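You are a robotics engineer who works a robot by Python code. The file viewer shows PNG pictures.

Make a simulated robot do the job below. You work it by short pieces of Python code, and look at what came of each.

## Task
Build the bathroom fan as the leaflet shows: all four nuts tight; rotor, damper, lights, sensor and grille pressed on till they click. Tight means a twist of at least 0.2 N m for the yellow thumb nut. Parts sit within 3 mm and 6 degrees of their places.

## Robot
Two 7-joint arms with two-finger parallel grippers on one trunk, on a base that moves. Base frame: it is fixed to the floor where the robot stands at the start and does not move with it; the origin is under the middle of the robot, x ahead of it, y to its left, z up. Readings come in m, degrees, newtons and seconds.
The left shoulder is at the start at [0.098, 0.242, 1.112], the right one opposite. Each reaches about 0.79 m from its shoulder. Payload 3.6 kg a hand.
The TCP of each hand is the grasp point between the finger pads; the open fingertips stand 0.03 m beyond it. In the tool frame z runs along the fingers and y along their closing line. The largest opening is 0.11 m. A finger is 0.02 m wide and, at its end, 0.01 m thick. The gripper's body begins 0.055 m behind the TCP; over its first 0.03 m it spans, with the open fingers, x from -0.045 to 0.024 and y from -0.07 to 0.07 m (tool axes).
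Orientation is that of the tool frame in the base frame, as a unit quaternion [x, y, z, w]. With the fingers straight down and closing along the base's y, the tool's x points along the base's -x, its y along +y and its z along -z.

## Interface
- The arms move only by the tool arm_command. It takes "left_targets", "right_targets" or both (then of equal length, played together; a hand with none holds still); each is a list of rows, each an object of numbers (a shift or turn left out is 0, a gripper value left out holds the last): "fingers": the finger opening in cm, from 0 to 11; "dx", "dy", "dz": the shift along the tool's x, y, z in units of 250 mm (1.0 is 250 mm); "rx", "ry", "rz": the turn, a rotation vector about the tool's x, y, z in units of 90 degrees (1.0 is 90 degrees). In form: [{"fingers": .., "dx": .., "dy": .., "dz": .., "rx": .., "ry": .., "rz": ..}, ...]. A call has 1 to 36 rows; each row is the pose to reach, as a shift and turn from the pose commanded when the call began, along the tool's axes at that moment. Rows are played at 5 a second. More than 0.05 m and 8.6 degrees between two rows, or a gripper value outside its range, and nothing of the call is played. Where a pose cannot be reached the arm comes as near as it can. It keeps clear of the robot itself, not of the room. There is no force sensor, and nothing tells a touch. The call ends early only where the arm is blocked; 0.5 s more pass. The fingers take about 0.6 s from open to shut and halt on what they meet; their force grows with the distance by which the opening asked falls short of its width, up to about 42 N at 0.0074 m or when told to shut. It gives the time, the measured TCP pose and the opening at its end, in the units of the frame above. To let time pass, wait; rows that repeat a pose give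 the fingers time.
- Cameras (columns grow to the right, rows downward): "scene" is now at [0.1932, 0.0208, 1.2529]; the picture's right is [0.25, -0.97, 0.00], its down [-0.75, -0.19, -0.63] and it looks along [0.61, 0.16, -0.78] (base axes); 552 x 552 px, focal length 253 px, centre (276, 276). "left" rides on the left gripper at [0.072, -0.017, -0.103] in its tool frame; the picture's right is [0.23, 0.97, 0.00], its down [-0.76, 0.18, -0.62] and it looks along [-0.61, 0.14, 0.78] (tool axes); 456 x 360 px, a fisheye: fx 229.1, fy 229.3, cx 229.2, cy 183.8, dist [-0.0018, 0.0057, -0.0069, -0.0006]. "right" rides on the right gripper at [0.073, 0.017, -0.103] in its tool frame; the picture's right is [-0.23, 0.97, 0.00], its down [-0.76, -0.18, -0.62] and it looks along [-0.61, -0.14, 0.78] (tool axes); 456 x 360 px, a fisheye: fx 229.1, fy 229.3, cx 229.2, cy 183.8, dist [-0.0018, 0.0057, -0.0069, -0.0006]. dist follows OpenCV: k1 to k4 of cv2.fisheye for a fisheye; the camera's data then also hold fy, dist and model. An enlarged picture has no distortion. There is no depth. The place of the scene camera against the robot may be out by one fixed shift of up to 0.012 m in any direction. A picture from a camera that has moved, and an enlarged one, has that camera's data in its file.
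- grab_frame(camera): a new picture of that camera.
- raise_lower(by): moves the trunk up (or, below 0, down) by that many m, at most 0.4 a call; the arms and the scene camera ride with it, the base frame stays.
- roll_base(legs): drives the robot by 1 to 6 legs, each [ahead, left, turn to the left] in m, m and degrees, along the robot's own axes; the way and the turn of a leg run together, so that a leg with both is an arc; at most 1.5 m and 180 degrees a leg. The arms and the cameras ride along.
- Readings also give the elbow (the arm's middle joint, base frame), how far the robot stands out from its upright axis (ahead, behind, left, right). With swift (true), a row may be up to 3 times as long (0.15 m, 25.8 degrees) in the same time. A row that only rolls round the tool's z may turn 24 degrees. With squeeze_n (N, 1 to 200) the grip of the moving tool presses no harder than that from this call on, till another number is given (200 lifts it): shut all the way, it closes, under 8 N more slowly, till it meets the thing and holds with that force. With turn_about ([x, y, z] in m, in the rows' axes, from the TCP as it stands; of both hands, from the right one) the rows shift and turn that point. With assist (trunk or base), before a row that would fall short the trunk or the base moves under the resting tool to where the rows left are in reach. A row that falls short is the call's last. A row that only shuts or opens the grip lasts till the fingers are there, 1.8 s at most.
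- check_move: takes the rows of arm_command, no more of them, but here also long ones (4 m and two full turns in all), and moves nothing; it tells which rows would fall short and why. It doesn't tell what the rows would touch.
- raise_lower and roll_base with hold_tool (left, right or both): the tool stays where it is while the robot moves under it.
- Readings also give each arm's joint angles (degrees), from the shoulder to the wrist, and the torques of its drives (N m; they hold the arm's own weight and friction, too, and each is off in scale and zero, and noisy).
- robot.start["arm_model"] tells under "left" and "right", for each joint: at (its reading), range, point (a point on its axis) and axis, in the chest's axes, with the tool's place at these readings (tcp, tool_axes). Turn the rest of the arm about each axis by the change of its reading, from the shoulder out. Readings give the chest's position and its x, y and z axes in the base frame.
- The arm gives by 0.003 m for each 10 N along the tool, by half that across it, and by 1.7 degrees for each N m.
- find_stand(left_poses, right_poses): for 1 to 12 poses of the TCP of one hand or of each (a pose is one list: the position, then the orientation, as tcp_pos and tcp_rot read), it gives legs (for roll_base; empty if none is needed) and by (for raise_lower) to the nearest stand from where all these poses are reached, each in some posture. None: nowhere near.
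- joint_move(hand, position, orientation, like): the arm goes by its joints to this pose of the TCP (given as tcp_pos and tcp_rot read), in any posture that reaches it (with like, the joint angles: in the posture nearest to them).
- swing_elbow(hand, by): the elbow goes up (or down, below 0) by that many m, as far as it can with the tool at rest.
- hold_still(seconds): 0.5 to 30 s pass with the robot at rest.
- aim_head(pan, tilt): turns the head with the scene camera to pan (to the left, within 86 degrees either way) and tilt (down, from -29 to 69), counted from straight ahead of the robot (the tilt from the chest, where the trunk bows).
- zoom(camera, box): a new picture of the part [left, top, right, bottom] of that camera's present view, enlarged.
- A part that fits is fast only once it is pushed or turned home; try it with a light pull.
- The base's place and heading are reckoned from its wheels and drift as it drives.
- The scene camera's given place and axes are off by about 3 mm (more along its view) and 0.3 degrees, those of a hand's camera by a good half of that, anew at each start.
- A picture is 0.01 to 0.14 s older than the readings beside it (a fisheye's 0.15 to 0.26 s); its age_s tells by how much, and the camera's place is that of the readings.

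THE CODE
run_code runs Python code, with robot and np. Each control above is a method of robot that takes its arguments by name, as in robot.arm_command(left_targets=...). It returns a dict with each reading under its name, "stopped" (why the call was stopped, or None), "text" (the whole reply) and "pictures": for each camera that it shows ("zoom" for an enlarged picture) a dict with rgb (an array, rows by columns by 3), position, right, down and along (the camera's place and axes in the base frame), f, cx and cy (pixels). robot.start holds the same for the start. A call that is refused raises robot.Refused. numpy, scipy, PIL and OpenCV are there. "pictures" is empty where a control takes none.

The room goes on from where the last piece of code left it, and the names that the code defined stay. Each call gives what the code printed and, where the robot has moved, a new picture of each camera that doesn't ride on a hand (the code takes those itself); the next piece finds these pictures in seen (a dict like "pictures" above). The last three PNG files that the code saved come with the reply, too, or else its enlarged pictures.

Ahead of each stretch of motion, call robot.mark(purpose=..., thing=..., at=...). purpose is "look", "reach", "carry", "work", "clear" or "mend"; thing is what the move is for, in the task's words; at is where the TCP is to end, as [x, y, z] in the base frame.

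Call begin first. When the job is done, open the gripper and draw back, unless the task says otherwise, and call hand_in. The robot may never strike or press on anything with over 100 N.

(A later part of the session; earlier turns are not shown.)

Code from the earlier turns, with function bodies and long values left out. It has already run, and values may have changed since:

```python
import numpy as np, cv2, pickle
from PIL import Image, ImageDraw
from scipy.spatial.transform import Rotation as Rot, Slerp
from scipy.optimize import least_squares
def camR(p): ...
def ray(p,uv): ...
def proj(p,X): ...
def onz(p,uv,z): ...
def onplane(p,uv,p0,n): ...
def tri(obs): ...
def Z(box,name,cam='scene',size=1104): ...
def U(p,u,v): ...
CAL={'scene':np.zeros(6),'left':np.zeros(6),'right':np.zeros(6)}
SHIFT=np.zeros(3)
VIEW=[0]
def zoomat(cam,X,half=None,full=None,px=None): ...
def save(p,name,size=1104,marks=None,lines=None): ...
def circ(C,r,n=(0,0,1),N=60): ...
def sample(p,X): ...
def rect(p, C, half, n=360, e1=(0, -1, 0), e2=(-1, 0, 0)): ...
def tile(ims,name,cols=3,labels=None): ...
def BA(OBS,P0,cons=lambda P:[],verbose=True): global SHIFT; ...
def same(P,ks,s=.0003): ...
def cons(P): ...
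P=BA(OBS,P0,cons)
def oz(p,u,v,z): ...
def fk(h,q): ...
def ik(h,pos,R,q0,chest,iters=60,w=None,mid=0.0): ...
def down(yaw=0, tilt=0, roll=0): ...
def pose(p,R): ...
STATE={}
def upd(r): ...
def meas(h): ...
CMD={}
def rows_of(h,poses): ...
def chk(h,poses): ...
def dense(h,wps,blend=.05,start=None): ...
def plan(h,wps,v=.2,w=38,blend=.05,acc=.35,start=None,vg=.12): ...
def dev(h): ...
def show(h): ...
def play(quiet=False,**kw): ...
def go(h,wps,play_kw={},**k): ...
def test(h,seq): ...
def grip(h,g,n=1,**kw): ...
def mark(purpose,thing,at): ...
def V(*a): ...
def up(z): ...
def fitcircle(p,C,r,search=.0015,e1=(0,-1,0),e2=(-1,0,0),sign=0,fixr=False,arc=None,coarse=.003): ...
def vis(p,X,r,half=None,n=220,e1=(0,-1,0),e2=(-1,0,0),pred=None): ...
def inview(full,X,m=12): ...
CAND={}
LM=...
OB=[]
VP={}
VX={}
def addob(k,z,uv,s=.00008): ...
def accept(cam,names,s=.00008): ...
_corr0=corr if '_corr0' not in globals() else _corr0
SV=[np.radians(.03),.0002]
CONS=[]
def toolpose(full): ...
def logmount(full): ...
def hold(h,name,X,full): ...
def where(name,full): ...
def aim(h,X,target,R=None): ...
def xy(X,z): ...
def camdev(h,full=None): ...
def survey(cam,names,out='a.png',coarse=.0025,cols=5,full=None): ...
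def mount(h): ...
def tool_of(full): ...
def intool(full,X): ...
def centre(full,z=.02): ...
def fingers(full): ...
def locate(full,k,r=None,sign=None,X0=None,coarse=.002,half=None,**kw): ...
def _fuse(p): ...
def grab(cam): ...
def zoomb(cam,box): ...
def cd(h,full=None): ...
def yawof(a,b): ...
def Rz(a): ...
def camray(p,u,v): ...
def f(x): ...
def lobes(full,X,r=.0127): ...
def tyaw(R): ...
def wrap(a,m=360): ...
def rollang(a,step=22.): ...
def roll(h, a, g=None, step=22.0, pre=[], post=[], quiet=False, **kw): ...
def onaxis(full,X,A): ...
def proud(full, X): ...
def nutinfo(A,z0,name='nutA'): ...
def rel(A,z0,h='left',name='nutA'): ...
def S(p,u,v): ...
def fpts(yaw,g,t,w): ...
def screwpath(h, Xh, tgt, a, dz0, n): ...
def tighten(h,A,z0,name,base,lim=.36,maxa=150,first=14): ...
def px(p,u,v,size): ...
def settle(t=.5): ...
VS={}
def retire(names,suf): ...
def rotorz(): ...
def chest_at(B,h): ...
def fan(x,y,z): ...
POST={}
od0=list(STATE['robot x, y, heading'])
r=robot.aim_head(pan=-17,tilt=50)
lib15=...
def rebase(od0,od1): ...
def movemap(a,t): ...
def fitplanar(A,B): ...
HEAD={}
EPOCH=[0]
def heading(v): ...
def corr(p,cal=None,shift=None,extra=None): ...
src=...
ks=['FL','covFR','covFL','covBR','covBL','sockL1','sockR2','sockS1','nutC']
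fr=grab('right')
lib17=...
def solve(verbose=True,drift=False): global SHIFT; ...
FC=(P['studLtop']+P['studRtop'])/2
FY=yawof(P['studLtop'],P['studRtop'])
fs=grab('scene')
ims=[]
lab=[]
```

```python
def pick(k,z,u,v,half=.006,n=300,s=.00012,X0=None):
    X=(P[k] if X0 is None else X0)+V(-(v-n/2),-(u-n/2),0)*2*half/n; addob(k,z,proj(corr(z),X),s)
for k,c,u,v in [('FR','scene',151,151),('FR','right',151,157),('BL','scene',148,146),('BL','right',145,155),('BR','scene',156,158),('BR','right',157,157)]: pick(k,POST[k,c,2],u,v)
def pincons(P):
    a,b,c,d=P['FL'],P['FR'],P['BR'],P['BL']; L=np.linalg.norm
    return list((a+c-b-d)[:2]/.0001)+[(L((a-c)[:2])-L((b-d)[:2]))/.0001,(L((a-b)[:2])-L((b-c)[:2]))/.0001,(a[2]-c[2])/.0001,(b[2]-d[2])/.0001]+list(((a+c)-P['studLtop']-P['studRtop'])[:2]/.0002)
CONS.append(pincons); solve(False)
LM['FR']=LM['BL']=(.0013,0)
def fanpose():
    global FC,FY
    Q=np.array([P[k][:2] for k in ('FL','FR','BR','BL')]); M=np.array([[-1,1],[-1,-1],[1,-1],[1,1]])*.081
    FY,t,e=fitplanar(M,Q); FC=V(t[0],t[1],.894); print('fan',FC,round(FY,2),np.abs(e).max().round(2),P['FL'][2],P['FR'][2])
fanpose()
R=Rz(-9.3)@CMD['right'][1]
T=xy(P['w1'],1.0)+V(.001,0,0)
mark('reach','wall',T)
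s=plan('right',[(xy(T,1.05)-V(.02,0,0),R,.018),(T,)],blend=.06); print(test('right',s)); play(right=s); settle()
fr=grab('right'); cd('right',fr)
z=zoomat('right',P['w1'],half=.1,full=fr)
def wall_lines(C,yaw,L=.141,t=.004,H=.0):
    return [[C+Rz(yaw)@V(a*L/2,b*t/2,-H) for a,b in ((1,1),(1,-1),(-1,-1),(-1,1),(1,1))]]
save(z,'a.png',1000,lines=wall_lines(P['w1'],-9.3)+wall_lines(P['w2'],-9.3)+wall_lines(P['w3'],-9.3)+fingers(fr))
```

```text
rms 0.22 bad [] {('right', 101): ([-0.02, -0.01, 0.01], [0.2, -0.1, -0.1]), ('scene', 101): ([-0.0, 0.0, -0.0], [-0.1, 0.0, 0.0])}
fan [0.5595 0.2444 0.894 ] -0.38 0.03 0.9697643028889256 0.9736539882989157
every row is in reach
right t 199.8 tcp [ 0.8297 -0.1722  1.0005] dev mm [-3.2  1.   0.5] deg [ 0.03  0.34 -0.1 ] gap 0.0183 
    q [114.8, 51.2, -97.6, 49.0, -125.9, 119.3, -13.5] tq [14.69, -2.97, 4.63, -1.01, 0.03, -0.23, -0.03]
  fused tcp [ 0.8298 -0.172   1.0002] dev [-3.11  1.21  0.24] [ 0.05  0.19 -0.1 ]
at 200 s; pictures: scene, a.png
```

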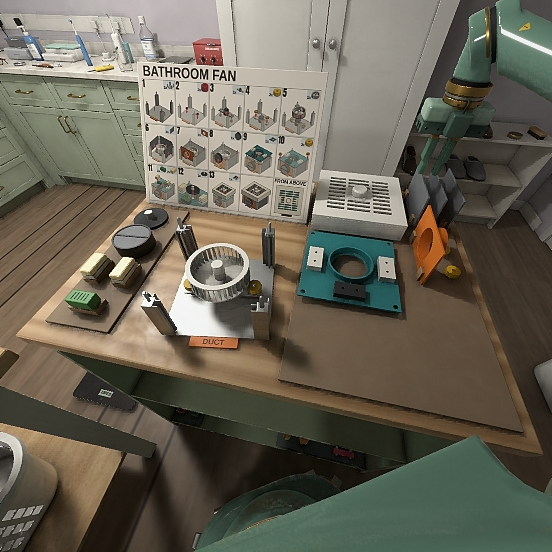

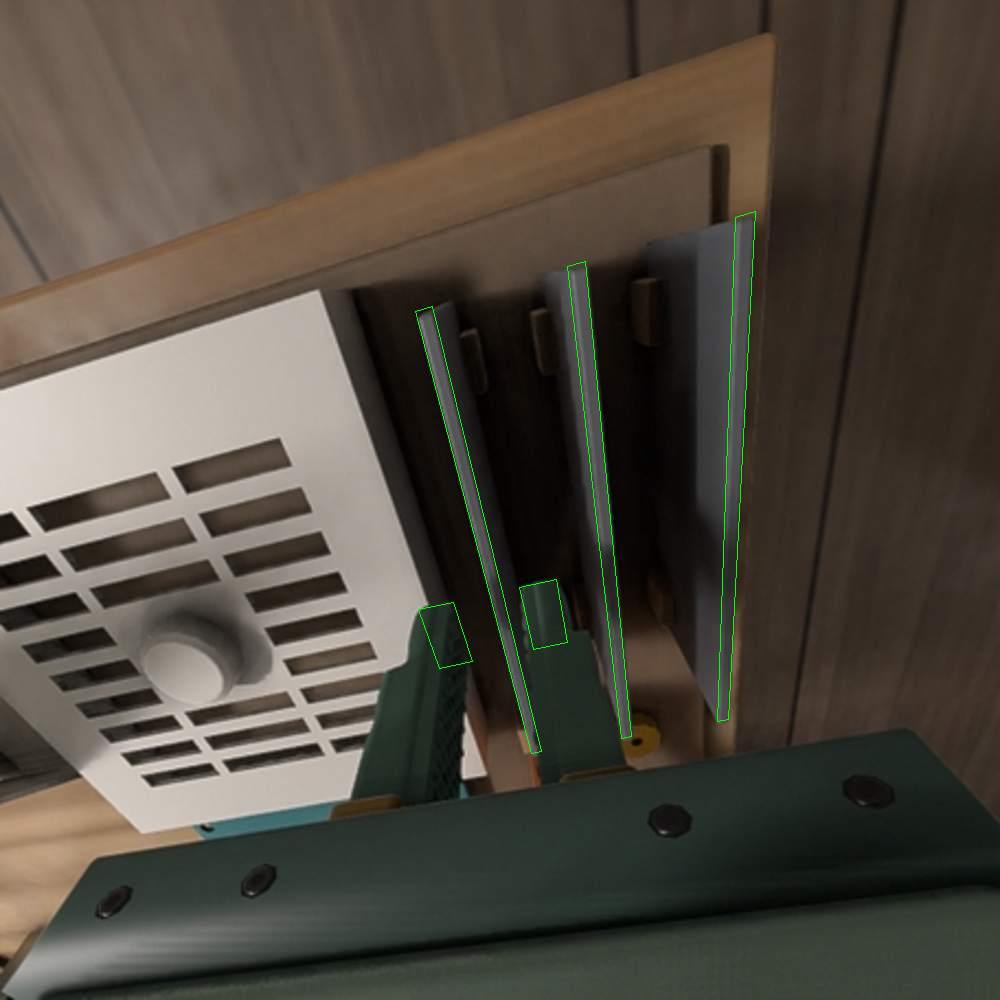

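```python
def patch(full,X,yaw=0,half=.008,n=240,e1=None,e2=None,gam=.75):
    z=zoomat(full['cam'],X,half=half*1.7,full=full)
    e1=Rz(yaw)@V(0,-1,0) if e1 is None else e1; e2=Rz(yaw)@V(-1,0,0) if e2 is None else e2
    im=rect(z,X,half,n,e1,e2).astype(float); im=(255*(im/max(np.percentile(im,99),1)).clip(0,1)**gam).astype(np.uint8)
    im[n//2,::5]=(0,255,0); im[::5,n//2]=(0,255,0)
    for k in range(-int(half*500),int(half*500)+1):
        j=int(round(n/2+k*.002/half*n/2))
        if 0<=j<n: im[n//2-3:n//2+4,j]=(255,0,255); im[j,n//2-3:n//2+4]=(255,0,255)
    return im
fs=grab('scene'); ims=[];lab=[]
for full in (fr,fs):
  for k in ('w1','w2','w3'):
    for sg in (1,-1):
        ims.append(patch(full,P[k]+Rz(-9.3)@V(sg*.0705,0,0),-9.3)); lab.append(k+' '+str(sg)+full['cam'])
tile(ims,'a.png',6,lab)
```

```text
at 200 s; pictures: a.png
```

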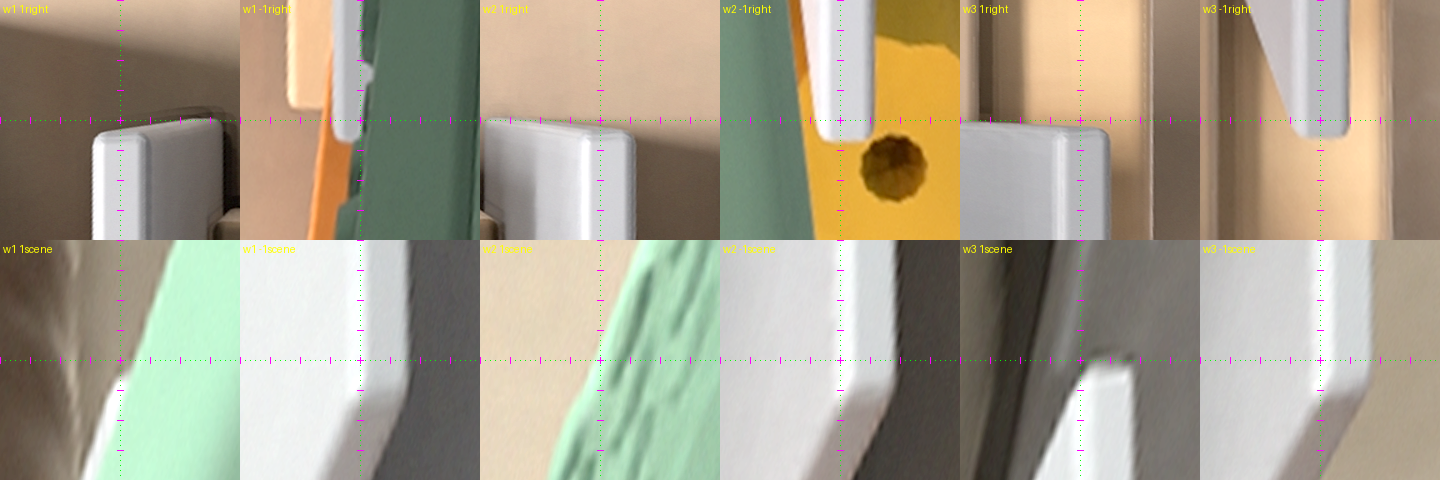

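```python
for k,d in (('w1',V(-.0012,-.0001,-.0007)),('w2',V(-.0012,-.0005,-.0007)),('w3',V(-.0008,-.0001,-.0007))): P[k]=P[k]+Rz(-9.3)@d
pt,Rt=tool_of(fr); print(tyaw(Rt))
R=Rz(wrap(-9.3-180-tyaw(Rt)))@CMD['right'][1]
T=aim('right',pt,P['w1']+up(.0035),R)
mark('reach','wall',T)
go('right',[(T+up(.025),R),(T,)],v=.08,blend=.005)
grip('right',0,squeeze_n=200)
settle()
fr=grab('right'); cd('right',fr); print(intool(fr,P['w1']))
ims=[patch(fr,P['w1']+Rz(-9.3)@V(a,0,dz),-9.3) for a,dz in ((.071,0),(.03,0),(.071,-.084))]
fs=grab('scene'); ims+=[patch(fs,P['w1']+Rz(-9.3)@V(a,0,0),-9.3) for a in (.071,-.071)]
tile(ims,'a.png',5)
save(zoomat('right',P['w1']+V(.03,0,0),half=.07,full=fr),'b.png',700,lines=fingers(fr))
```

```text
170.60322110460413
right t 201.4 tcp [ 0.8307 -0.1736  0.9543] dev mm [-3.1  0.7 -0.3] deg [ 0.02  0.23 -0.2 ] gap 0.0183 
    q [108.6, 52.5, -95.0, 50.8, -123.9, 112.9, -9.4] tq [14.8, -1.56, 4.66, -0.38, 0.07, -0.16, -0.02]
right t 201.9 tcp [ 0.8302 -0.1734  0.9546] dev mm [-3.6  0.9  0. ] deg [ 0.02  0.23 -0.2 ] gap 0.003 
    q [108.7, 52.6, -95.0, 51.0, -124.0, 112.9, -9.3] tq [15.29, -1.5, 4.35, -0.42, 0.05, -0.04, -0.07]
  fused tcp [ 0.8305 -0.1736  0.9546] dev [-3.33  0.69  0.08] [ 0.01  0.18 -0.2 ]
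[ 0.0001 -0.0005  0.0033]
at 202 s; pictures: scene, a.png, b.png
```

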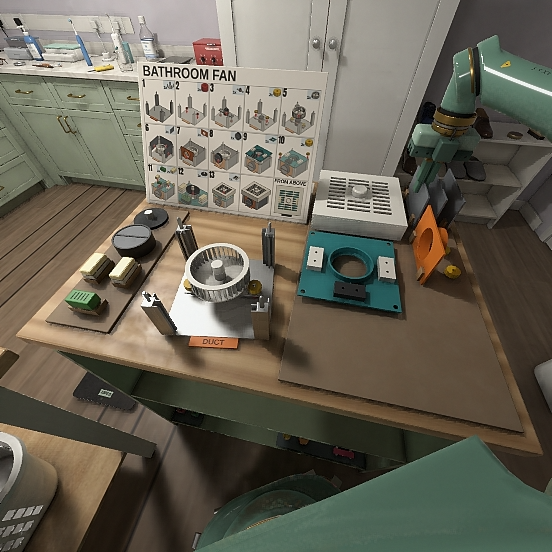

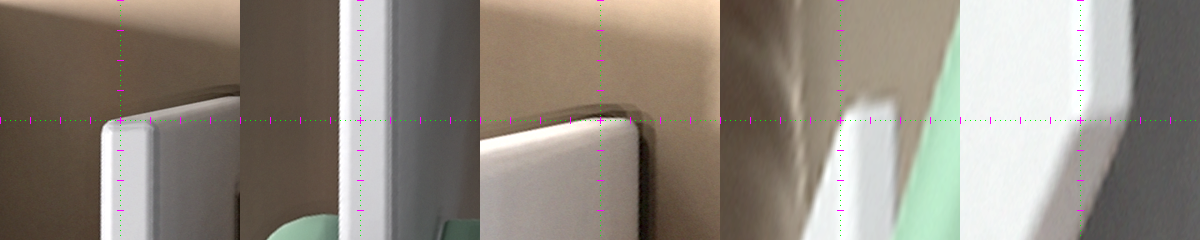

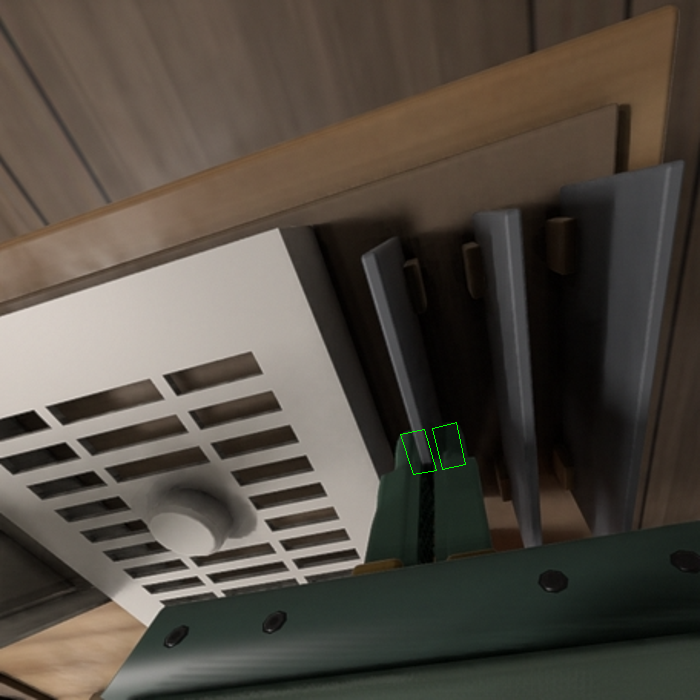

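```python
def wallhold(full,C,yaw):
    for nm,d in dict(wt=(0,0,0),wb=(0,0,-.084),we1=(.071,0,-.084),we2=(-.071,0,-.084)).items(): hold(full['cam'],nm,C+Rz(yaw)@V(*d),full)
Cw=P['w1']+Rz(-9.3)@V(0,-.00055,0); wallhold(fr,Cw,-9.3)
R=Rz(FY+9.3)@CMD['right'][1]
T=aim('right',where('wb',fr),fan(0,.0838,.964),R)+V(-.001,0,0)
mark('carry','wall',T)
p=CMD['right'][0]
s=plan('right',[(xy(p,1.035),),(V(.78,-.14,1.085),),(xy(T,1.085),R),(T,)],blend=[.03,.05,.025])
print(test('right',s)); play(right=s); settle()
fr=grab('right'); cd('right',fr); fs=grab('scene')
print(where('we1',fr),where('we2',fr),fan(.071,.0838,.95),fan(-.071,.0838,.95))
def slotlines(side):
    a=dict(L=0,B=-90,R=180,F=90)[side]; Ls=[]
    for sg in (1,-1):
        Ls.append([fan(*(Rz(a)@V(sg*x,y,0))[:2],.9495) for x,y in ((.066,.0884),(.074,.0884),(.074,.0792),(.066,.0792))])
    return Ls
def wallbot(full):
    a,b=where('we1',full),where('we2',full); n=np.cross(up(1),a-b); n*=.002/np.linalg.norm(n); return [[a+n,b+n,b-n,a-n,a+n]]
save(zoomat('right',fan(.075,.084,.96),half=.03,full=fr),'a.png',700,lines=slotlines('L')+wallbot(fr),marks=[P['BL']])
save(zoomat('scene',fan(-.072,.084,.96),half=.03,full=fs),'b.png',700,lines=slotlines('L')+wallbot(fr),marks=[P['FL']])
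save(fr,'c.png',800)
```

```text
every row is in reach
right t 207.0 tcp [0.5621 0.3313 1.0491] dev mm [-0.2  3.3 -2.2] deg [-0.34  0.12 -0.4 ] gap 0.003 
    q [114.8, -1.9, -82.1, 68.7, -126.2, 126.9, 47.9] tq [16.09, 1.18, 5.24, -0.95, 0.02, -0.08, -0.05]
  fused tcp [0.5619 0.3308 1.0495] dev [-0.37  2.78 -1.75] [-0.32  0.14 -0.31]
[0.6329 0.3296 0.9623] [0.4909 0.3307 0.9622] [0.631  0.3277 0.95  ] [0.489  0.3286 0.95  ]
at 208 s; pictures: scene, a.png, b.png, c.png
```

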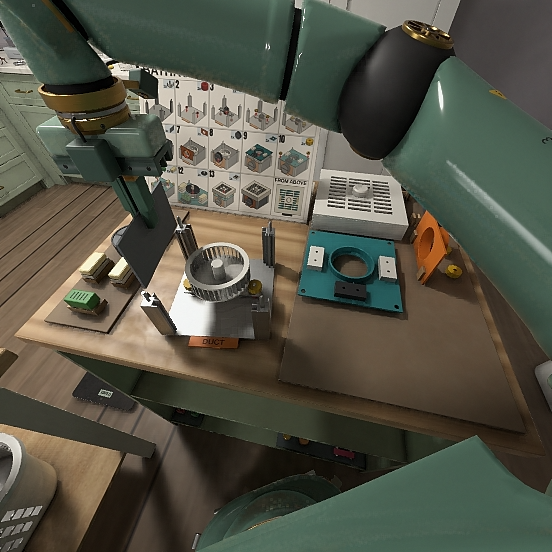

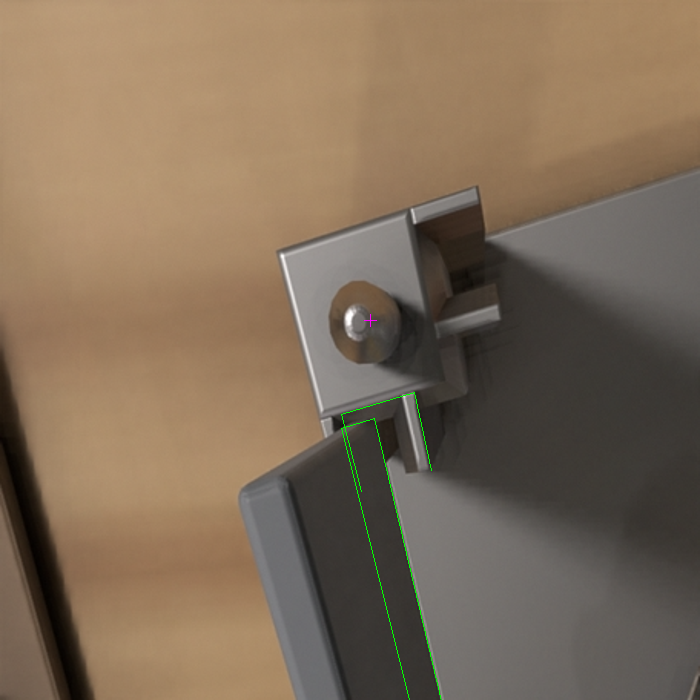

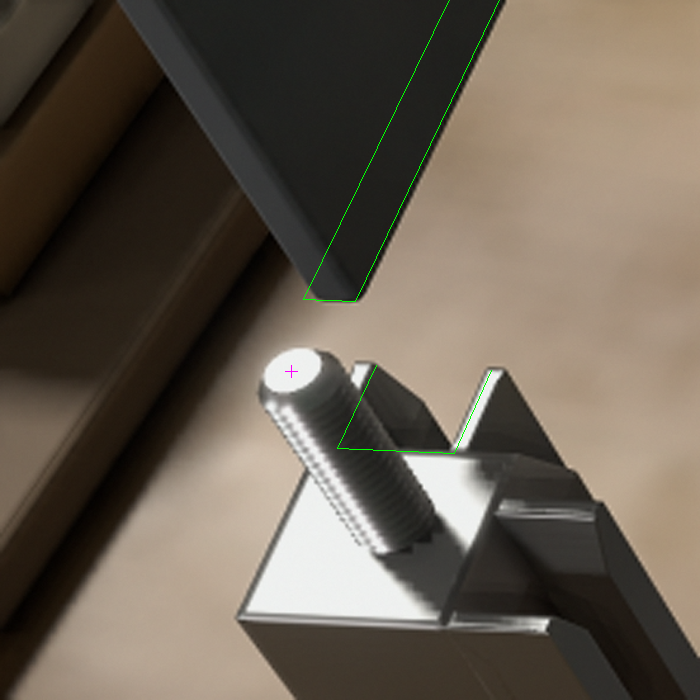

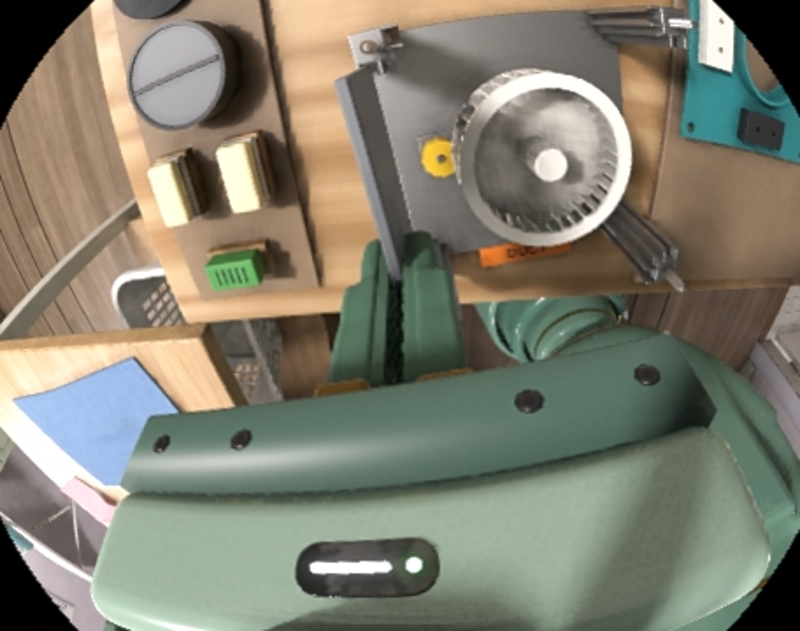

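```python
def slide(h,full,shift,thing,rot=(0,0,0),seat=.8655):
    Wb=where('wb',full); R=Rot.from_rotvec(np.radians(rot)).as_matrix()@CMD[h][1]
    d0=cd(h,full)
    T1=aim(h,Wb,xy(Wb+shift,.938),R); T2=T1+up(seat-.938)
    mark('carry',thing,T2)
    go(h,[(T1+up(.017),R),(T1,)],v=.04,blend=.004); d=cd(h)
    if d[2]-d0[2]>2.2: print('BLOCKED at the entry'); return False
    go(h,[(T2+up(.03),)],v=.07); d=cd(h)
    if d[2]-d0[2]>3: print('BLOCKED on the way'); return False
    go(h,[(T2-up(.0005),)],v=.05); f_=grab(h); d=cd(h,f_); print('bottom',where('wb',f_))
    return True
ok=slide('right',fr,V(-.0018,-.001,0),'wall',(.3,-.1,.1))
fs=grab('scene'); fr=grab('right')
save(zoomat('scene',fan(-.03,.084,.92),half=.08,full=fs),'b.png',700)
save(zoomat('right',fan(.075,.084,.95),half=.025,full=fr),'a.png',600)
```

```text
fused tcp [0.5619 0.3308 1.0495] dev [-0.37  2.78 -1.75] [-0.32  0.14 -0.31]
right t 208.8 tcp [0.5597 0.3275 1.0252] dev mm [-0.6  1.  -1.8] deg [-0.19 -0.13 -0.04] gap 0.003 
    q [111.6, -0.6, -82.0, 72.8, -127.5, 124.2, 51.2] tq [16.72, -0.06, 5.44, -0.67, 0.2, -0.03, -0.13]
  fused tcp [0.5594 0.3278 1.0253] dev [-0.92  1.28 -1.63] [-0.05 -0.17  0.05]
right t 210.1 tcp [0.5592 0.3273 0.9841] dev mm [-1.1  0.8 -0.4] deg [ 0.16  0.1  -0.04] gap 0.003 
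    q [106.5, 0.3, -83.0, 75.3, -129.2, 120.2, 54.5] tq [15.58, -0.49, 5.76, 0.01, 0.49, 0.38, -0.07]
  fused tcp [0.5594 0.3277 0.9839] dev [-0.94  1.15 -0.6 ] [ 0.14  0.09 -0.01]
right t 211.3 tcp [0.5588 0.3289 0.9532] dev mm [-1.5  2.4 -0.8] deg [ 0.04  0.21 -0.04] gap 0.003 
    q [101.4, 0.4, -82.7, 75.7, -133.1, 119.0, 55.0] tq [14.96, -0.31, 5.04, 0.54, 0.44, 0.31, -0.12]
  fused tcp [0.559  0.3288 0.9541] dev [-1.37  2.3   0.09] [-0.01  0.19 -0.02]
bottom [0.5591 0.3294 0.8671]
at 211 s; pictures: scene, b.png, a.png
```

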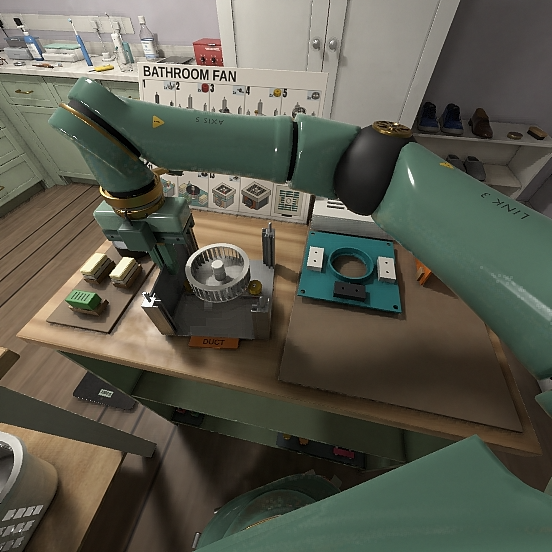

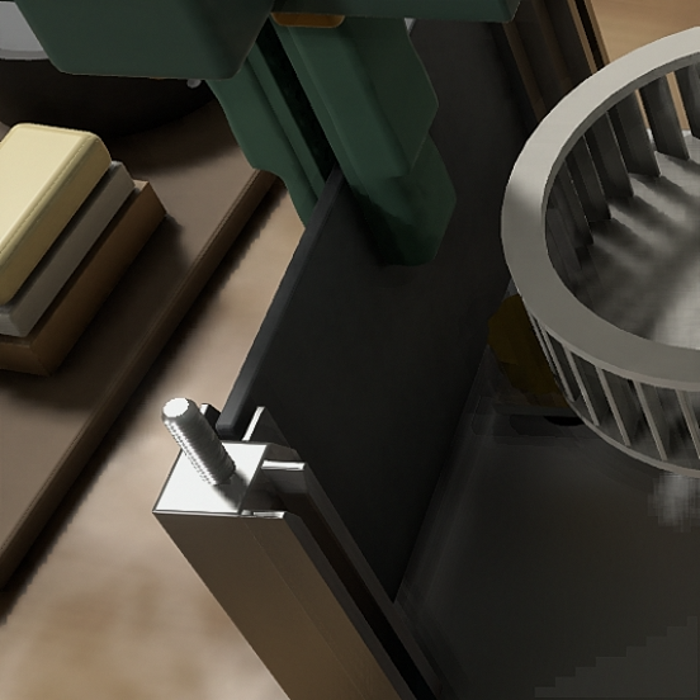

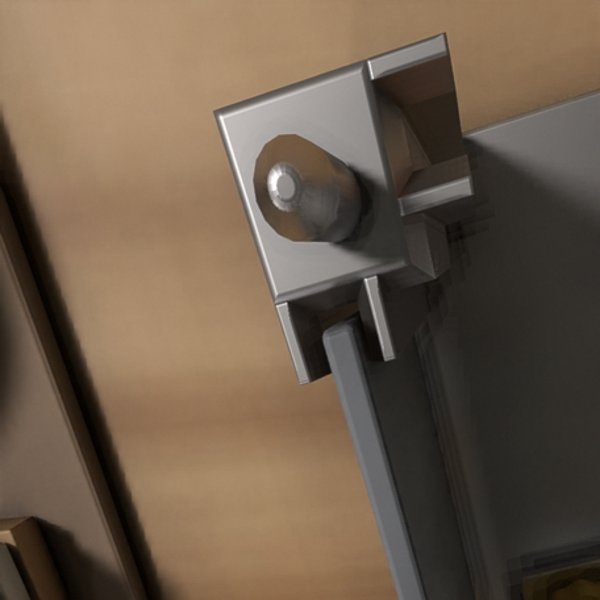

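```python
go('right',[(CMD['right'][0]-up(.002),)],v=.02); fr=grab('right'); cd('right',fr); print(where('wb',fr))
fs=grab('scene')
ims=[patch(fs,fan(-.071,.0838,.9495),FY,half=.012,n=360),patch(fr,fan(.071,.0838,.9495),FY,half=.012,n=360)]
tile(ims,'a.png',2)
```

```text
right t 211.8 tcp [0.5582 0.3283 0.9516] dev mm [-2.1  1.8 -0.4] deg [ 0.04  0.33 -0.04] gap 0.003 
    q [101.2, 0.2, -82.8, 75.5, -133.1, 118.8, 54.9] tq [14.2, -1.43, 5.12, 0.71, 0.39, 0.01, -0.08]
  fused tcp [0.5584 0.3282 0.9521] dev [-1.95  1.65  0.14] [ 0.01  0.33 -0.03]
[0.5583 0.3287 0.8652]
at 212 s; pictures: scene, a.png
```

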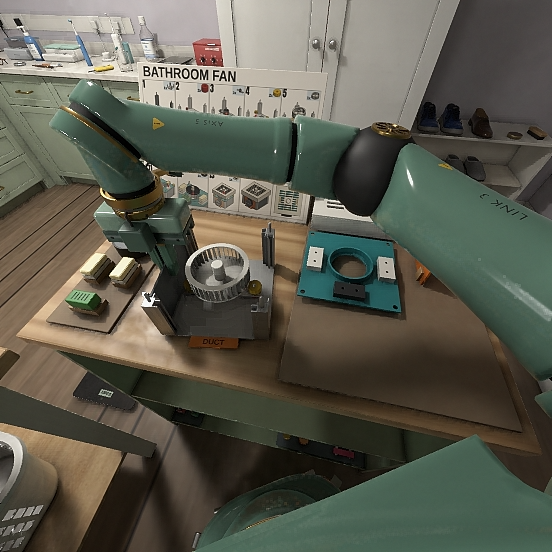

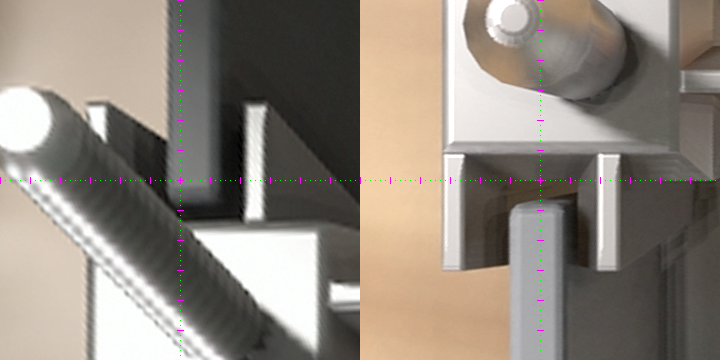

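```python
p,R,g=CMD['right']
mark('clear','wall',xy(p,1.02))
grip('right',.014,quiet=True)
R=Rz(wrap(-9.3-180-tyaw(R)))@down(tyaw(R))@Rot.from_rotvec([0,0,0]).as_matrix()
R=Rot.from_rotvec(np.radians([0,-.2,.2])).as_matrix()@R
T=xy(P['w2'],.998)+V(.003,-.001,0)
mark('reach','wall',T)
s=plan('right',[(xy(p,1.05),),(V(.79,-.17,1.05),R,.018),(T,)],blend=[.04,.04])
print(test('right',s)); play(right=s); settle()
fr=grab('right'); cd('right',fr); fs=grab('scene')
ims=[patch(fr,P['w2']+Rz(-9.3)@V(a,0,0),-9.3) for a in (.071,-.071)]+[patch(fs,fan(a,.0838,.9495),FY) for a in (.071,-.071)]
tile(ims,'a.png',4)
```

```text
every row is in reach
right t 217.8 tcp [ 0.8262 -0.2091  0.9972] dev mm [-1.7 -0.6 -0.8] deg [-0.13 -0.02 -0.19] gap 0.0181 
    q [115.4, 55.0, -98.5, 49.4, -125.9, 118.3, -16.5] tq [13.87, -3.42, 4.33, -0.48, 0.09, -0.18, -0.13]
  fused tcp [ 0.8256 -0.2088  0.9973] dev [-2.39 -0.23 -0.71] [-0.12 -0.05 -0.22]
at 218 s; pictures: scene, a.png
```

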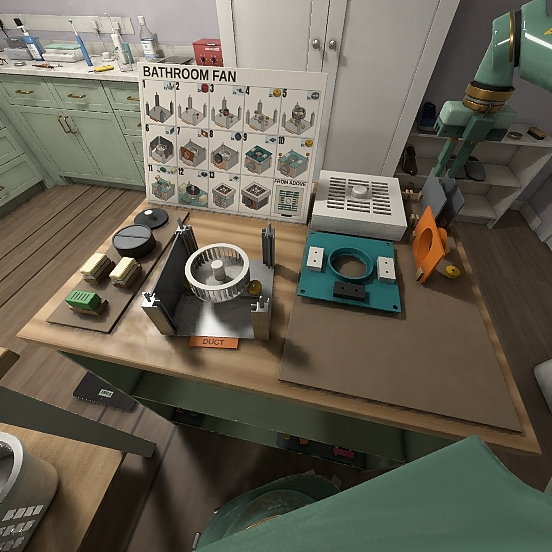

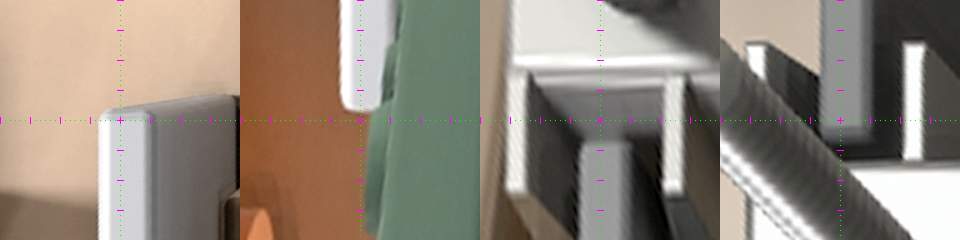

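```python
def getwall(C,thing='wall'):
    global fr
    pt,Rt=tool_of(fr)
    R=Rz(wrap(-9.3-180-tyaw(Rt)))@CMD['right'][1]
    T=aim('right',pt,C+up(.0035),R)
    mark('reach',thing,T)
    go('right',[(T+up(.025),R),(T,)],v=.08,blend=.005)
    grip('right',0,n=2,squeeze_n=200)
    fr=grab('right'); cd('right',fr); it=intool(fr,C); print(it)
    pt,Rt=tool_of(fr); Cw=pt+Rt@V(it[0],0,it[2]); wallhold(fr,Cw,tyaw(Rt)+180)
    return [patch(fr,Cw+Rz(tyaw(Rt)+180)@V(a,0,dz),tyaw(Rt)+180) for a,dz in ((.071,0),(.071,-.084))]
ims=getwall(P['w2']+Rz(-9.3)@V(.0007,-.0005,0))
R=Rz(wrap(FY+90-tyaw(tool_of(fr)[1])))@CMD['right'][1]
T=aim('right',where('wb',fr),fan(.0838,0,.964),R)+V(-.001,-.001,.001)
mark('carry','wall',T)
p=CMD['right'][0]
s=plan('right',[(xy(p,1.035),),(V(.76,-.15,1.085),Rz(-10)@CMD['right'][1]),(xy(T,1.085),R),(T,)],blend=[.03,.05,.025])
print(test('right',s)); play(right=s); settle()
fr=grab('right'); cd('right',fr); fs=grab('scene')
print(where('we1',fr),where('we2',fr),fan(.0838,-.071,.95),fan(.0838,.071,.95))
tile(ims,'c.png',2)
save(zoomat('right',fan(.084,-.075,.96),half=.03,full=fr),'a.png',600,lines=slotlines('B')+wallbot(fr),marks=[P['BR']])
ims=[]
for sg in (1,-1):
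    save(zoomat('scene',fan(.084,sg*.072,.96),half=.025,full=fs),'t.png',550,lines=slotlines('B')+wallbot(fr),marks=[P['BL'],P['BR']]); ims.append(np.array(Image.open('t.png')))
tile(ims,'b.png',2)
import os; os.remove('t.png')
```

```text
right t 219.3 tcp [ 0.8247 -0.2072  0.9539] dev mm [-3.2  0.7 -1.6] deg [-0.12  0.09 -0.21] gap 0.0181 
    q [109.1, 56.3, -95.9, 51.9, -123.7, 112.0, -11.8] tq [14.98, -1.46, 4.86, 0.01, 0.1, -0.16, -0.04]
right t 220.1 tcp [ 0.826  -0.2073  0.9552] dev mm [-1.9  0.6 -0.3] deg [-0.36 -0.   -0.33] gap 0.0032 
    q [109.1, 56.1, -96.0, 51.6, -123.8, 112.1, -12.0] tq [14.26, -2.89, 4.37, 0.21, 0.32, -0.05, -0.01]
  fused tcp [ 0.8255 -0.208   0.9551] dev [-2.41 -0.07 -0.37] [-0.33 -0.   -0.25]
[0.     0.0001 0.0038]
every row is in reach
right t 224.5 tcp [0.6393 0.2406 1.0523] dev mm [-3.4  0.1 -0.9] deg [-0.13  0.19 -0.11] gap 0.0032 
    q [110.6, 13.2, -78.3, 74.0, -135.3, 133.7, 122.8] tq [17.63, 0.35, 5.6, -0.53, 0.04, -0.04, -0.07]
  fused tcp [0.6401 0.24   1.0521] dev [-2.66 -0.5  -1.06] [-0.1   0.08  0.05]
[0.6405 0.1688 0.9643] [0.6406 0.3108 0.9642] [0.6428 0.1728 0.95  ] [0.6437 0.3148 0.95  ]
at 225 s; pictures: scene, c.png, a.png, b.png
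```

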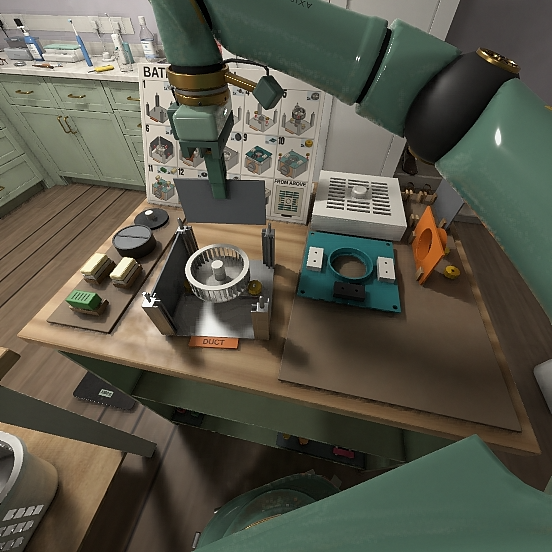

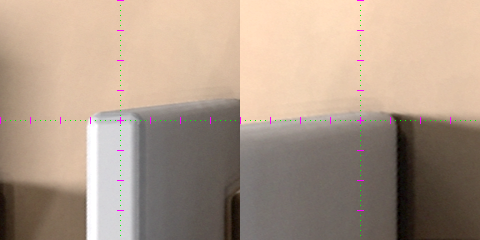

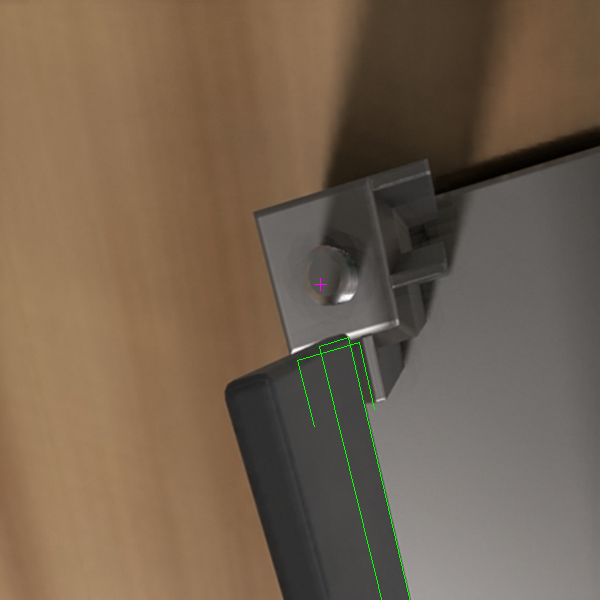

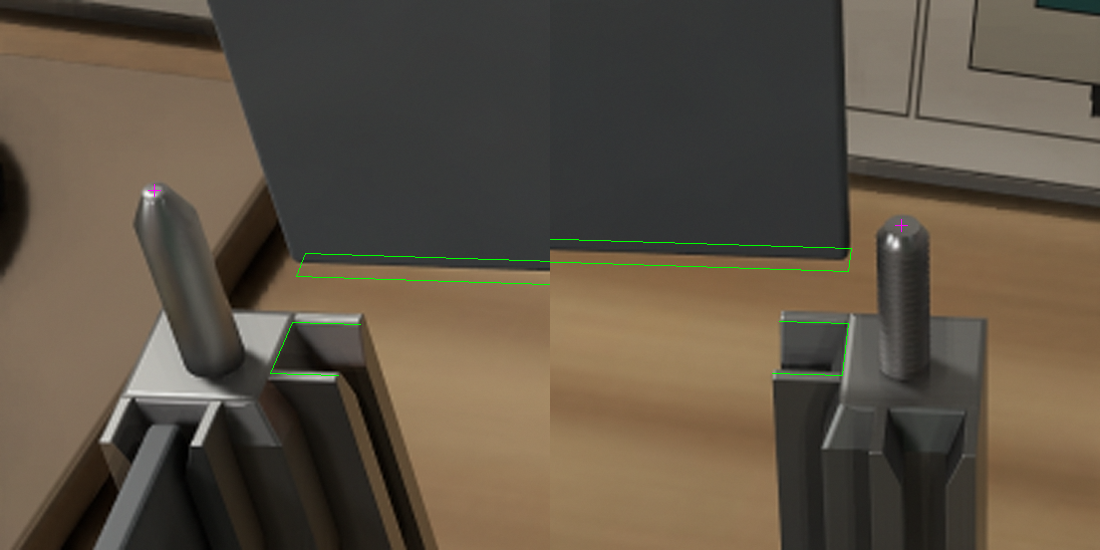

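```python
ok=slide('right',fr,V(.0016,.0033,0),'wall',(.1,-.1,-.3),seat=.8645)
fs=grab('scene'); fr=grab('right')
save(zoomat('scene',fan(.084,0,.92),half=.1,full=fs),'b.png',700)
tile([patch(fr,fan(.0838,-.071,.9495),FY,half=.012,n=300),patch(fs,fan(.0838,-.071,.9495),FY,half=.012,n=300),patch(fs,fan(.0838,.071,.9495),FY,half=.012,n=300)],'a.png',3)
```

```text
fused tcp [0.6401 0.24   1.0521] dev [-2.66 -0.5  -1.06] [-0.1   0.08  0.05]
right t 226.2 tcp [0.6418 0.2448 1.0249] dev mm [-2.4  1.2 -2.1] deg [-0.14  0.21 -0.05] gap 0.0032 
    q [107.3, 13.1, -78.2, 74.9, -136.5, 131.0, 125.1] tq [16.85, -0.39, 6.06, -0.42, 0.26, 0.01, -0.02]
  fused tcp [0.6419 0.2446 1.0252] dev [-2.28  1.   -1.74] [-0.18  0.1  -0.02]
right t 227.5 tcp [0.6428 0.2428 0.9824] dev mm [-1.4 -0.8 -1.1] deg [-0.23  0.13 -0.21] gap 0.0032 
    q [101.9, 14.0, -78.2, 77.4, -138.2, 127.0, 128.3] tq [16.34, -1.34, 6.03, 0.39, 0.28, -0.04, -0.08]
  fused tcp [0.6425 0.2437 0.9826] dev [-1.69  0.04 -0.85] [-0.19  0.14 -0.21]
right t 228.6 tcp [0.6421 0.2441 0.9526] dev mm [-2.1  0.5 -0.4] deg [-0.14  0.21 -0.05] gap 0.0032 
    q [98.3, 14.3, -78.4, 78.1, -139.4, 124.0, 130.1] tq [17.28, -1.19, 6.14, 1.03, 0.18, -0.07, -0.01]
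  fused tcp [0.6427 0.2444 0.9521] dev [-1.49  0.81 -0.82] [-0.16  0.19 -0.15]
bottom [0.6432 0.2444 0.8643]
at 229 s; pictures: scene, b.png, a.png
```

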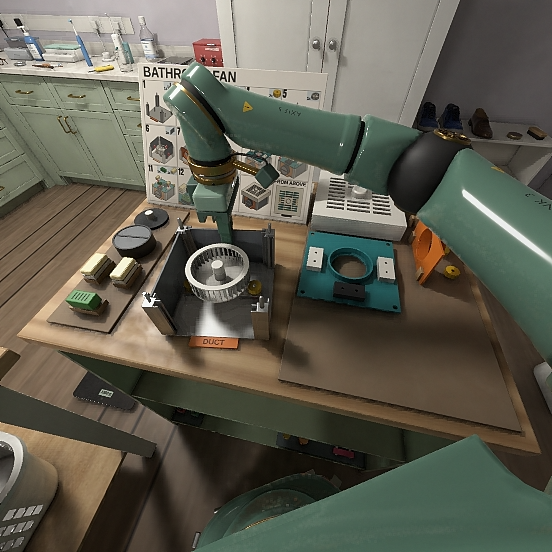

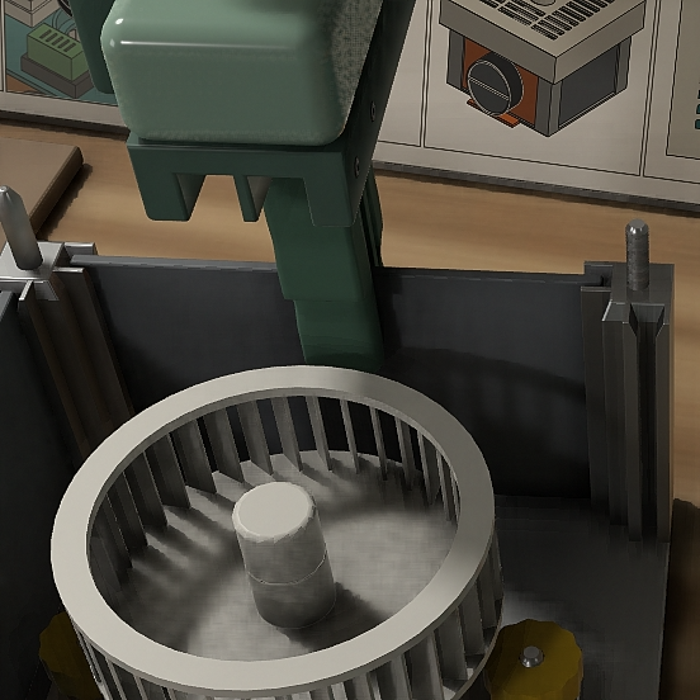

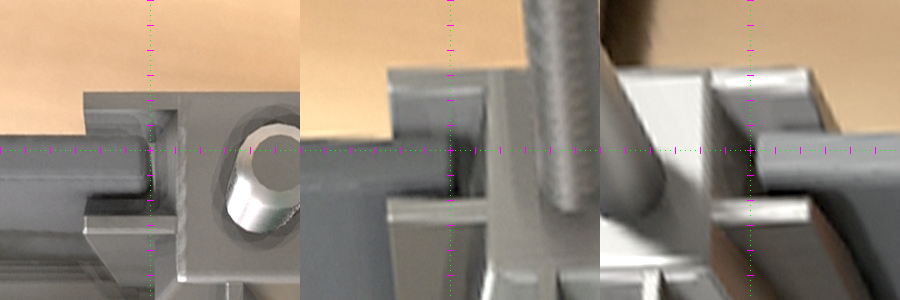

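```python
p,R,g=CMD['right']
mark('clear','wall',xy(p,1.02))
grip('right',.014,quiet=True)
R=Rot.from_rotvec(np.radians([.15,-.2,.25])).as_matrix()@down(170.7)
T=xy(P['w3'],.998)+V(.003,-.0005,0)
mark('reach','wall',T)
s=plan('right',[(xy(p,1.045),Rz(8)@CMD['right'][1]),(V(.79,-.20,1.045),R,.018),(T,)],blend=[.04,.04])
print(test('right',s)); play(right=s); settle()
fr=grab('right'); cd('right',fr); fs=grab('scene')
ims=[patch(fr,P['w3']+Rz(-9.3)@V(a,0,0),-9.3) for a in (.071,-.071)]+[patch(fs,fan(.0838,a,.9495),FY) for a in (.071,-.071)]
tile(ims,'a.png',4)
```

```text
every row is in reach
right t 234.2 tcp [ 0.8204 -0.2405  0.9986] dev mm [-2.1  1.8  0.6] deg [-0.05 -0.04 -0.01] gap 0.0173 
    q [117.9, 56.9, -103.7, 47.1, -122.5, 116.7, -20.8] tq [13.76, -4.22, 4.22, -0.73, 0.09, 0.0, -0.1]
  fused tcp [ 0.8205 -0.2409  0.9987] dev [-2.    1.4   0.75] [-0.14  0.04  0.06]
at 235 s; pictures: scene, a.png
```

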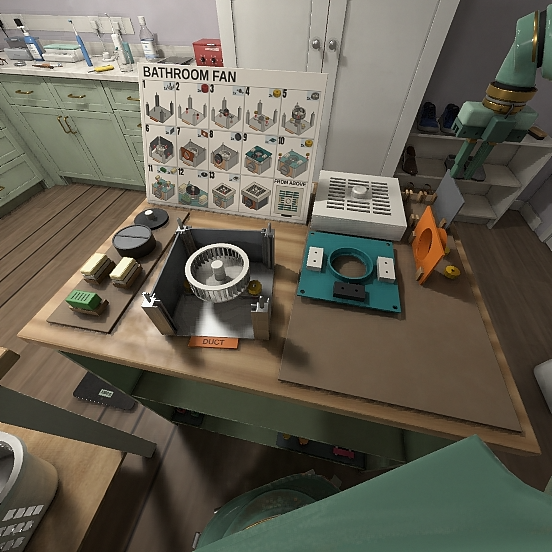

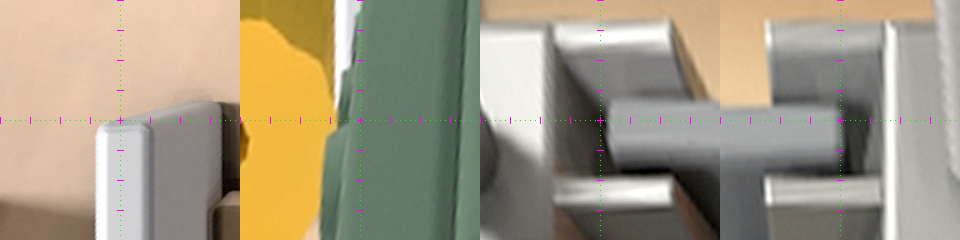

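```python
ims=getwall(P['w3']+Rz(-9.3)@V(-.0001,-.0002,0))
R=Rz(wrap(FY+180-tyaw(tool_of(fr)[1])))@CMD['right'][1]
T=aim('right',where('wb',fr),fan(0,-.0838,.964),R)+V(-.001,.0005,.001)
mark('carry','wall',T)
p=CMD['right'][0]
s=plan('right',[(xy(p,1.035),),(V(.785,-.22,1.082),),(xy(T,1.085),R),(T,)],blend=[.03,.04,.025])
print(test('right',s)); play(right=s); settle()
fr=grab('right'); cd('right',fr); fs=grab('scene')
print(where('we1',fr),where('we2',fr),fan(.071,-.0838,.95),fan(-.071,-.0838,.95))
def shot(full,X,half,size=500,**kw):
    save(zoomat(full['cam'],X,half=half,full=full),'/tmp/t.png',size,**kw); return np.array(Image.open('/tmp/t.png'))
L=slotlines('R')+wallbot(fr)
tile([shot(fr,fan(.075,-.084,.96),.025,lines=L,marks=[P['BR']]),shot(fs,fan(.072,-.084,.96),.025,lines=L,marks=[P['BR']]),shot(fs,fan(-.072,-.084,.96),.025,lines=L,marks=[P['FR']])],'a.png',3)
locate(fr,'BR');
```

```text
right t 236.0 tcp [ 0.8199 -0.2442  0.9558] dev mm [-1.5 -0.8  1.7] deg [-0.16  0.09 -0.16] gap 0.0173 
    q [111.8, 58.8, -101.1, 49.8, -120.0, 110.3, -15.8] tq [13.51, -2.31, 4.55, -0.61, 0.05, -0.15, 0.0]
right t 236.7 tcp [ 0.8194 -0.2443  0.956 ] dev mm [-2.  -0.9  1.9] deg [-0.16  0.09 -0.16] gap 0.0031 
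    q [111.9, 59.0, -101.1, 50.1, -120.1, 110.4, -15.7] tq [13.97, -2.69, 4.5, -0.48, 0.04, -0.03, -0.07]
  fused tcp [ 0.819  -0.2434  0.9558] dev [-2.44  0.07  1.72] [-0.13  0.08 -0.13]
[ 0.0002 -0.0014  0.0045]
every row is in reach
right t 241.3 tcp [0.5574 0.1612 1.0495] dev mm [-2.7 -0.2 -2.3] deg [-0.18  0.17 -0.21] gap 0.0031 
    q [114.7, 29.8, -81.2, 107.3, -119.4, 125.6, 55.9] tq [14.43, -0.04, 6.25, -1.35, 0.1, -0.06, -0.03]
  fused tcp [0.5577 0.1617 1.0505] dev [-2.38  0.29 -1.29] [-0.12  0.18 -0.19]
[0.6288 0.1612 0.9619] [0.4868 0.1623 0.9622] [0.6299 0.1601 0.95  ] [0.4879 0.161  0.95  ]
   BR [0.6402 0.1633 0.9698] r 2.00 q 0.03 d [0.3  0.53 0.  ]
at 242 s; pictures: scene, t.png, a.png
```

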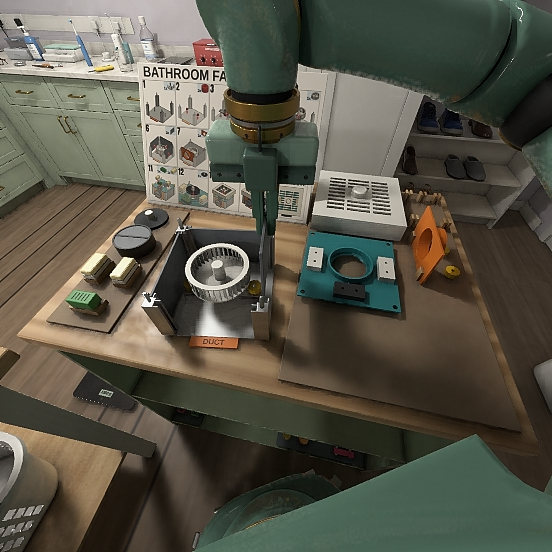

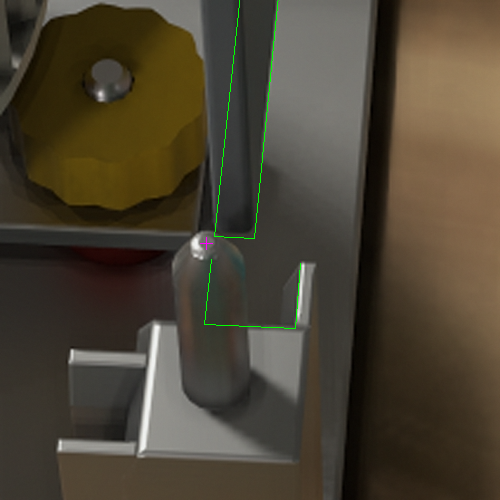

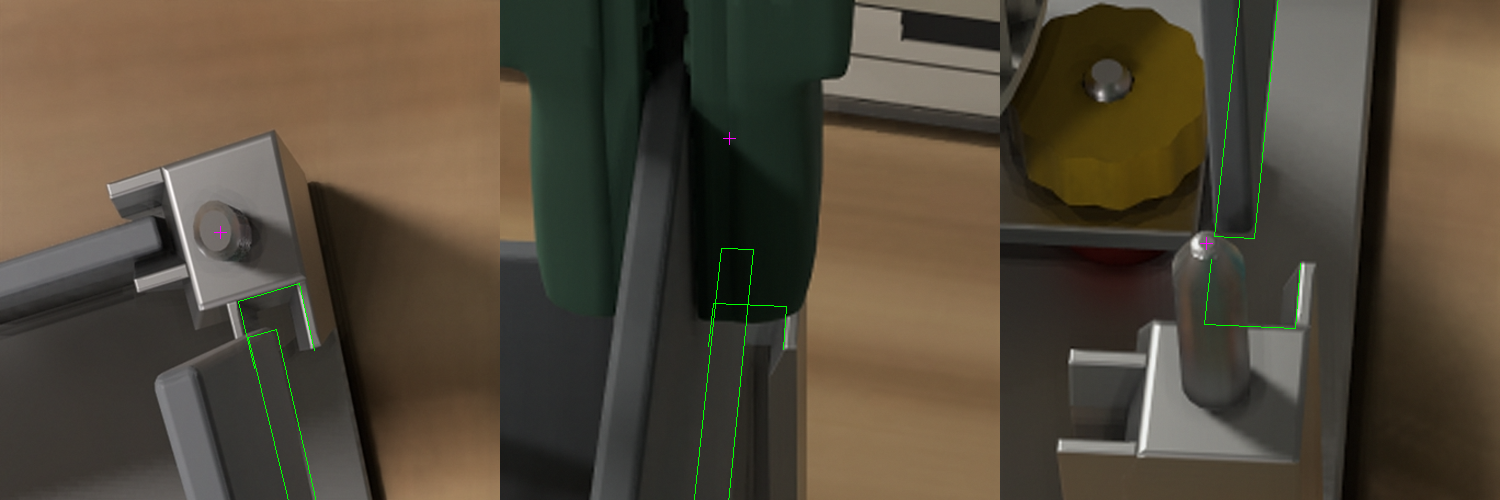

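```python
def shot(full,X,half,size=500,**kw):
    import io
    b=io.BytesIO(); b.name='x.png'; save(zoomat(full['cam'],X,half=half,full=full),b,size,**kw); b.seek(0); return np.array(Image.open(b))
ok=slide('right',fr,V(.0012,-.0009,0),'wall',(.1,-.15,.1),seat=.8645)
fs=grab('scene'); fr=grab('right')
tile([patch(fr,fan(.071,-.0838,.9495),FY,half=.012,n=300),patch(fs,fan(-.071,-.0838,.9495),FY,half=.012,n=300)],'a.png',3)
# the orange wall, from the start pictures of the left hand camera
Co=P['or']; print(Co)
for k in (1,-1): pass
tile([patch(fs,Co+Rz(-9.3)@V(a,0,-.0007),-9.3) for a in (.071,-.071)],'b.png',2)
```

```text
fused tcp [0.5577 0.1617 1.0505] dev [-2.38  0.29 -1.29] [-0.12  0.18 -0.19]
right t 243.2 tcp [0.5587 0.162  1.0265] dev mm [-2.4  1.7 -1.2] deg [-0.39 -0.02 -0.31] gap 0.0031 
    q [112.0, 30.4, -82.2, 109.0, -121.1, 123.2, 57.6] tq [14.22, -0.9, 5.88, -1.96, -0.06, -0.28, -0.05]
  fused tcp [0.5591 0.1619 1.0256] dev [-1.96  1.61 -2.06] [-0.41 -0.05 -0.24]
right t 244.7 tcp [0.5598 0.1601 0.9843] dev mm [-1.3 -0.2  0.1] deg [-0.28 -0.02 -0.31] gap 0.0031 
    q [106.8, 31.2, -83.8, 111.3, -124.1, 119.0, 60.6] tq [13.66, -0.77, 6.25, -1.5, -0.42, -0.29, -0.08]
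  fused tcp [0.5593 0.1607 0.9845] dev [-1.79  0.37  0.33] [-0.31  0.03 -0.29]
right t 245.8 tcp [0.5589 0.1606 0.9542] dev mm [-2.2  0.3  0.5] deg [-0.28 -0.02 -0.31] gap 0.0031 
    q [103.2, 31.4, -85.3, 112.0, -126.5, 116.0, 62.4] tq [14.55, -0.21, 6.07, -0.51, -0.3, -0.31, 0.02]
  fused tcp [0.559  0.1606 0.954 ] dev [-2.05  0.29  0.3 ] [-0.37  0.05 -0.22]
bottom [0.5595 0.1605 0.8655]
[ 0.6645 -0.1417  0.952 ]
at 246 s; pictures: scene, a.png, b.png
```

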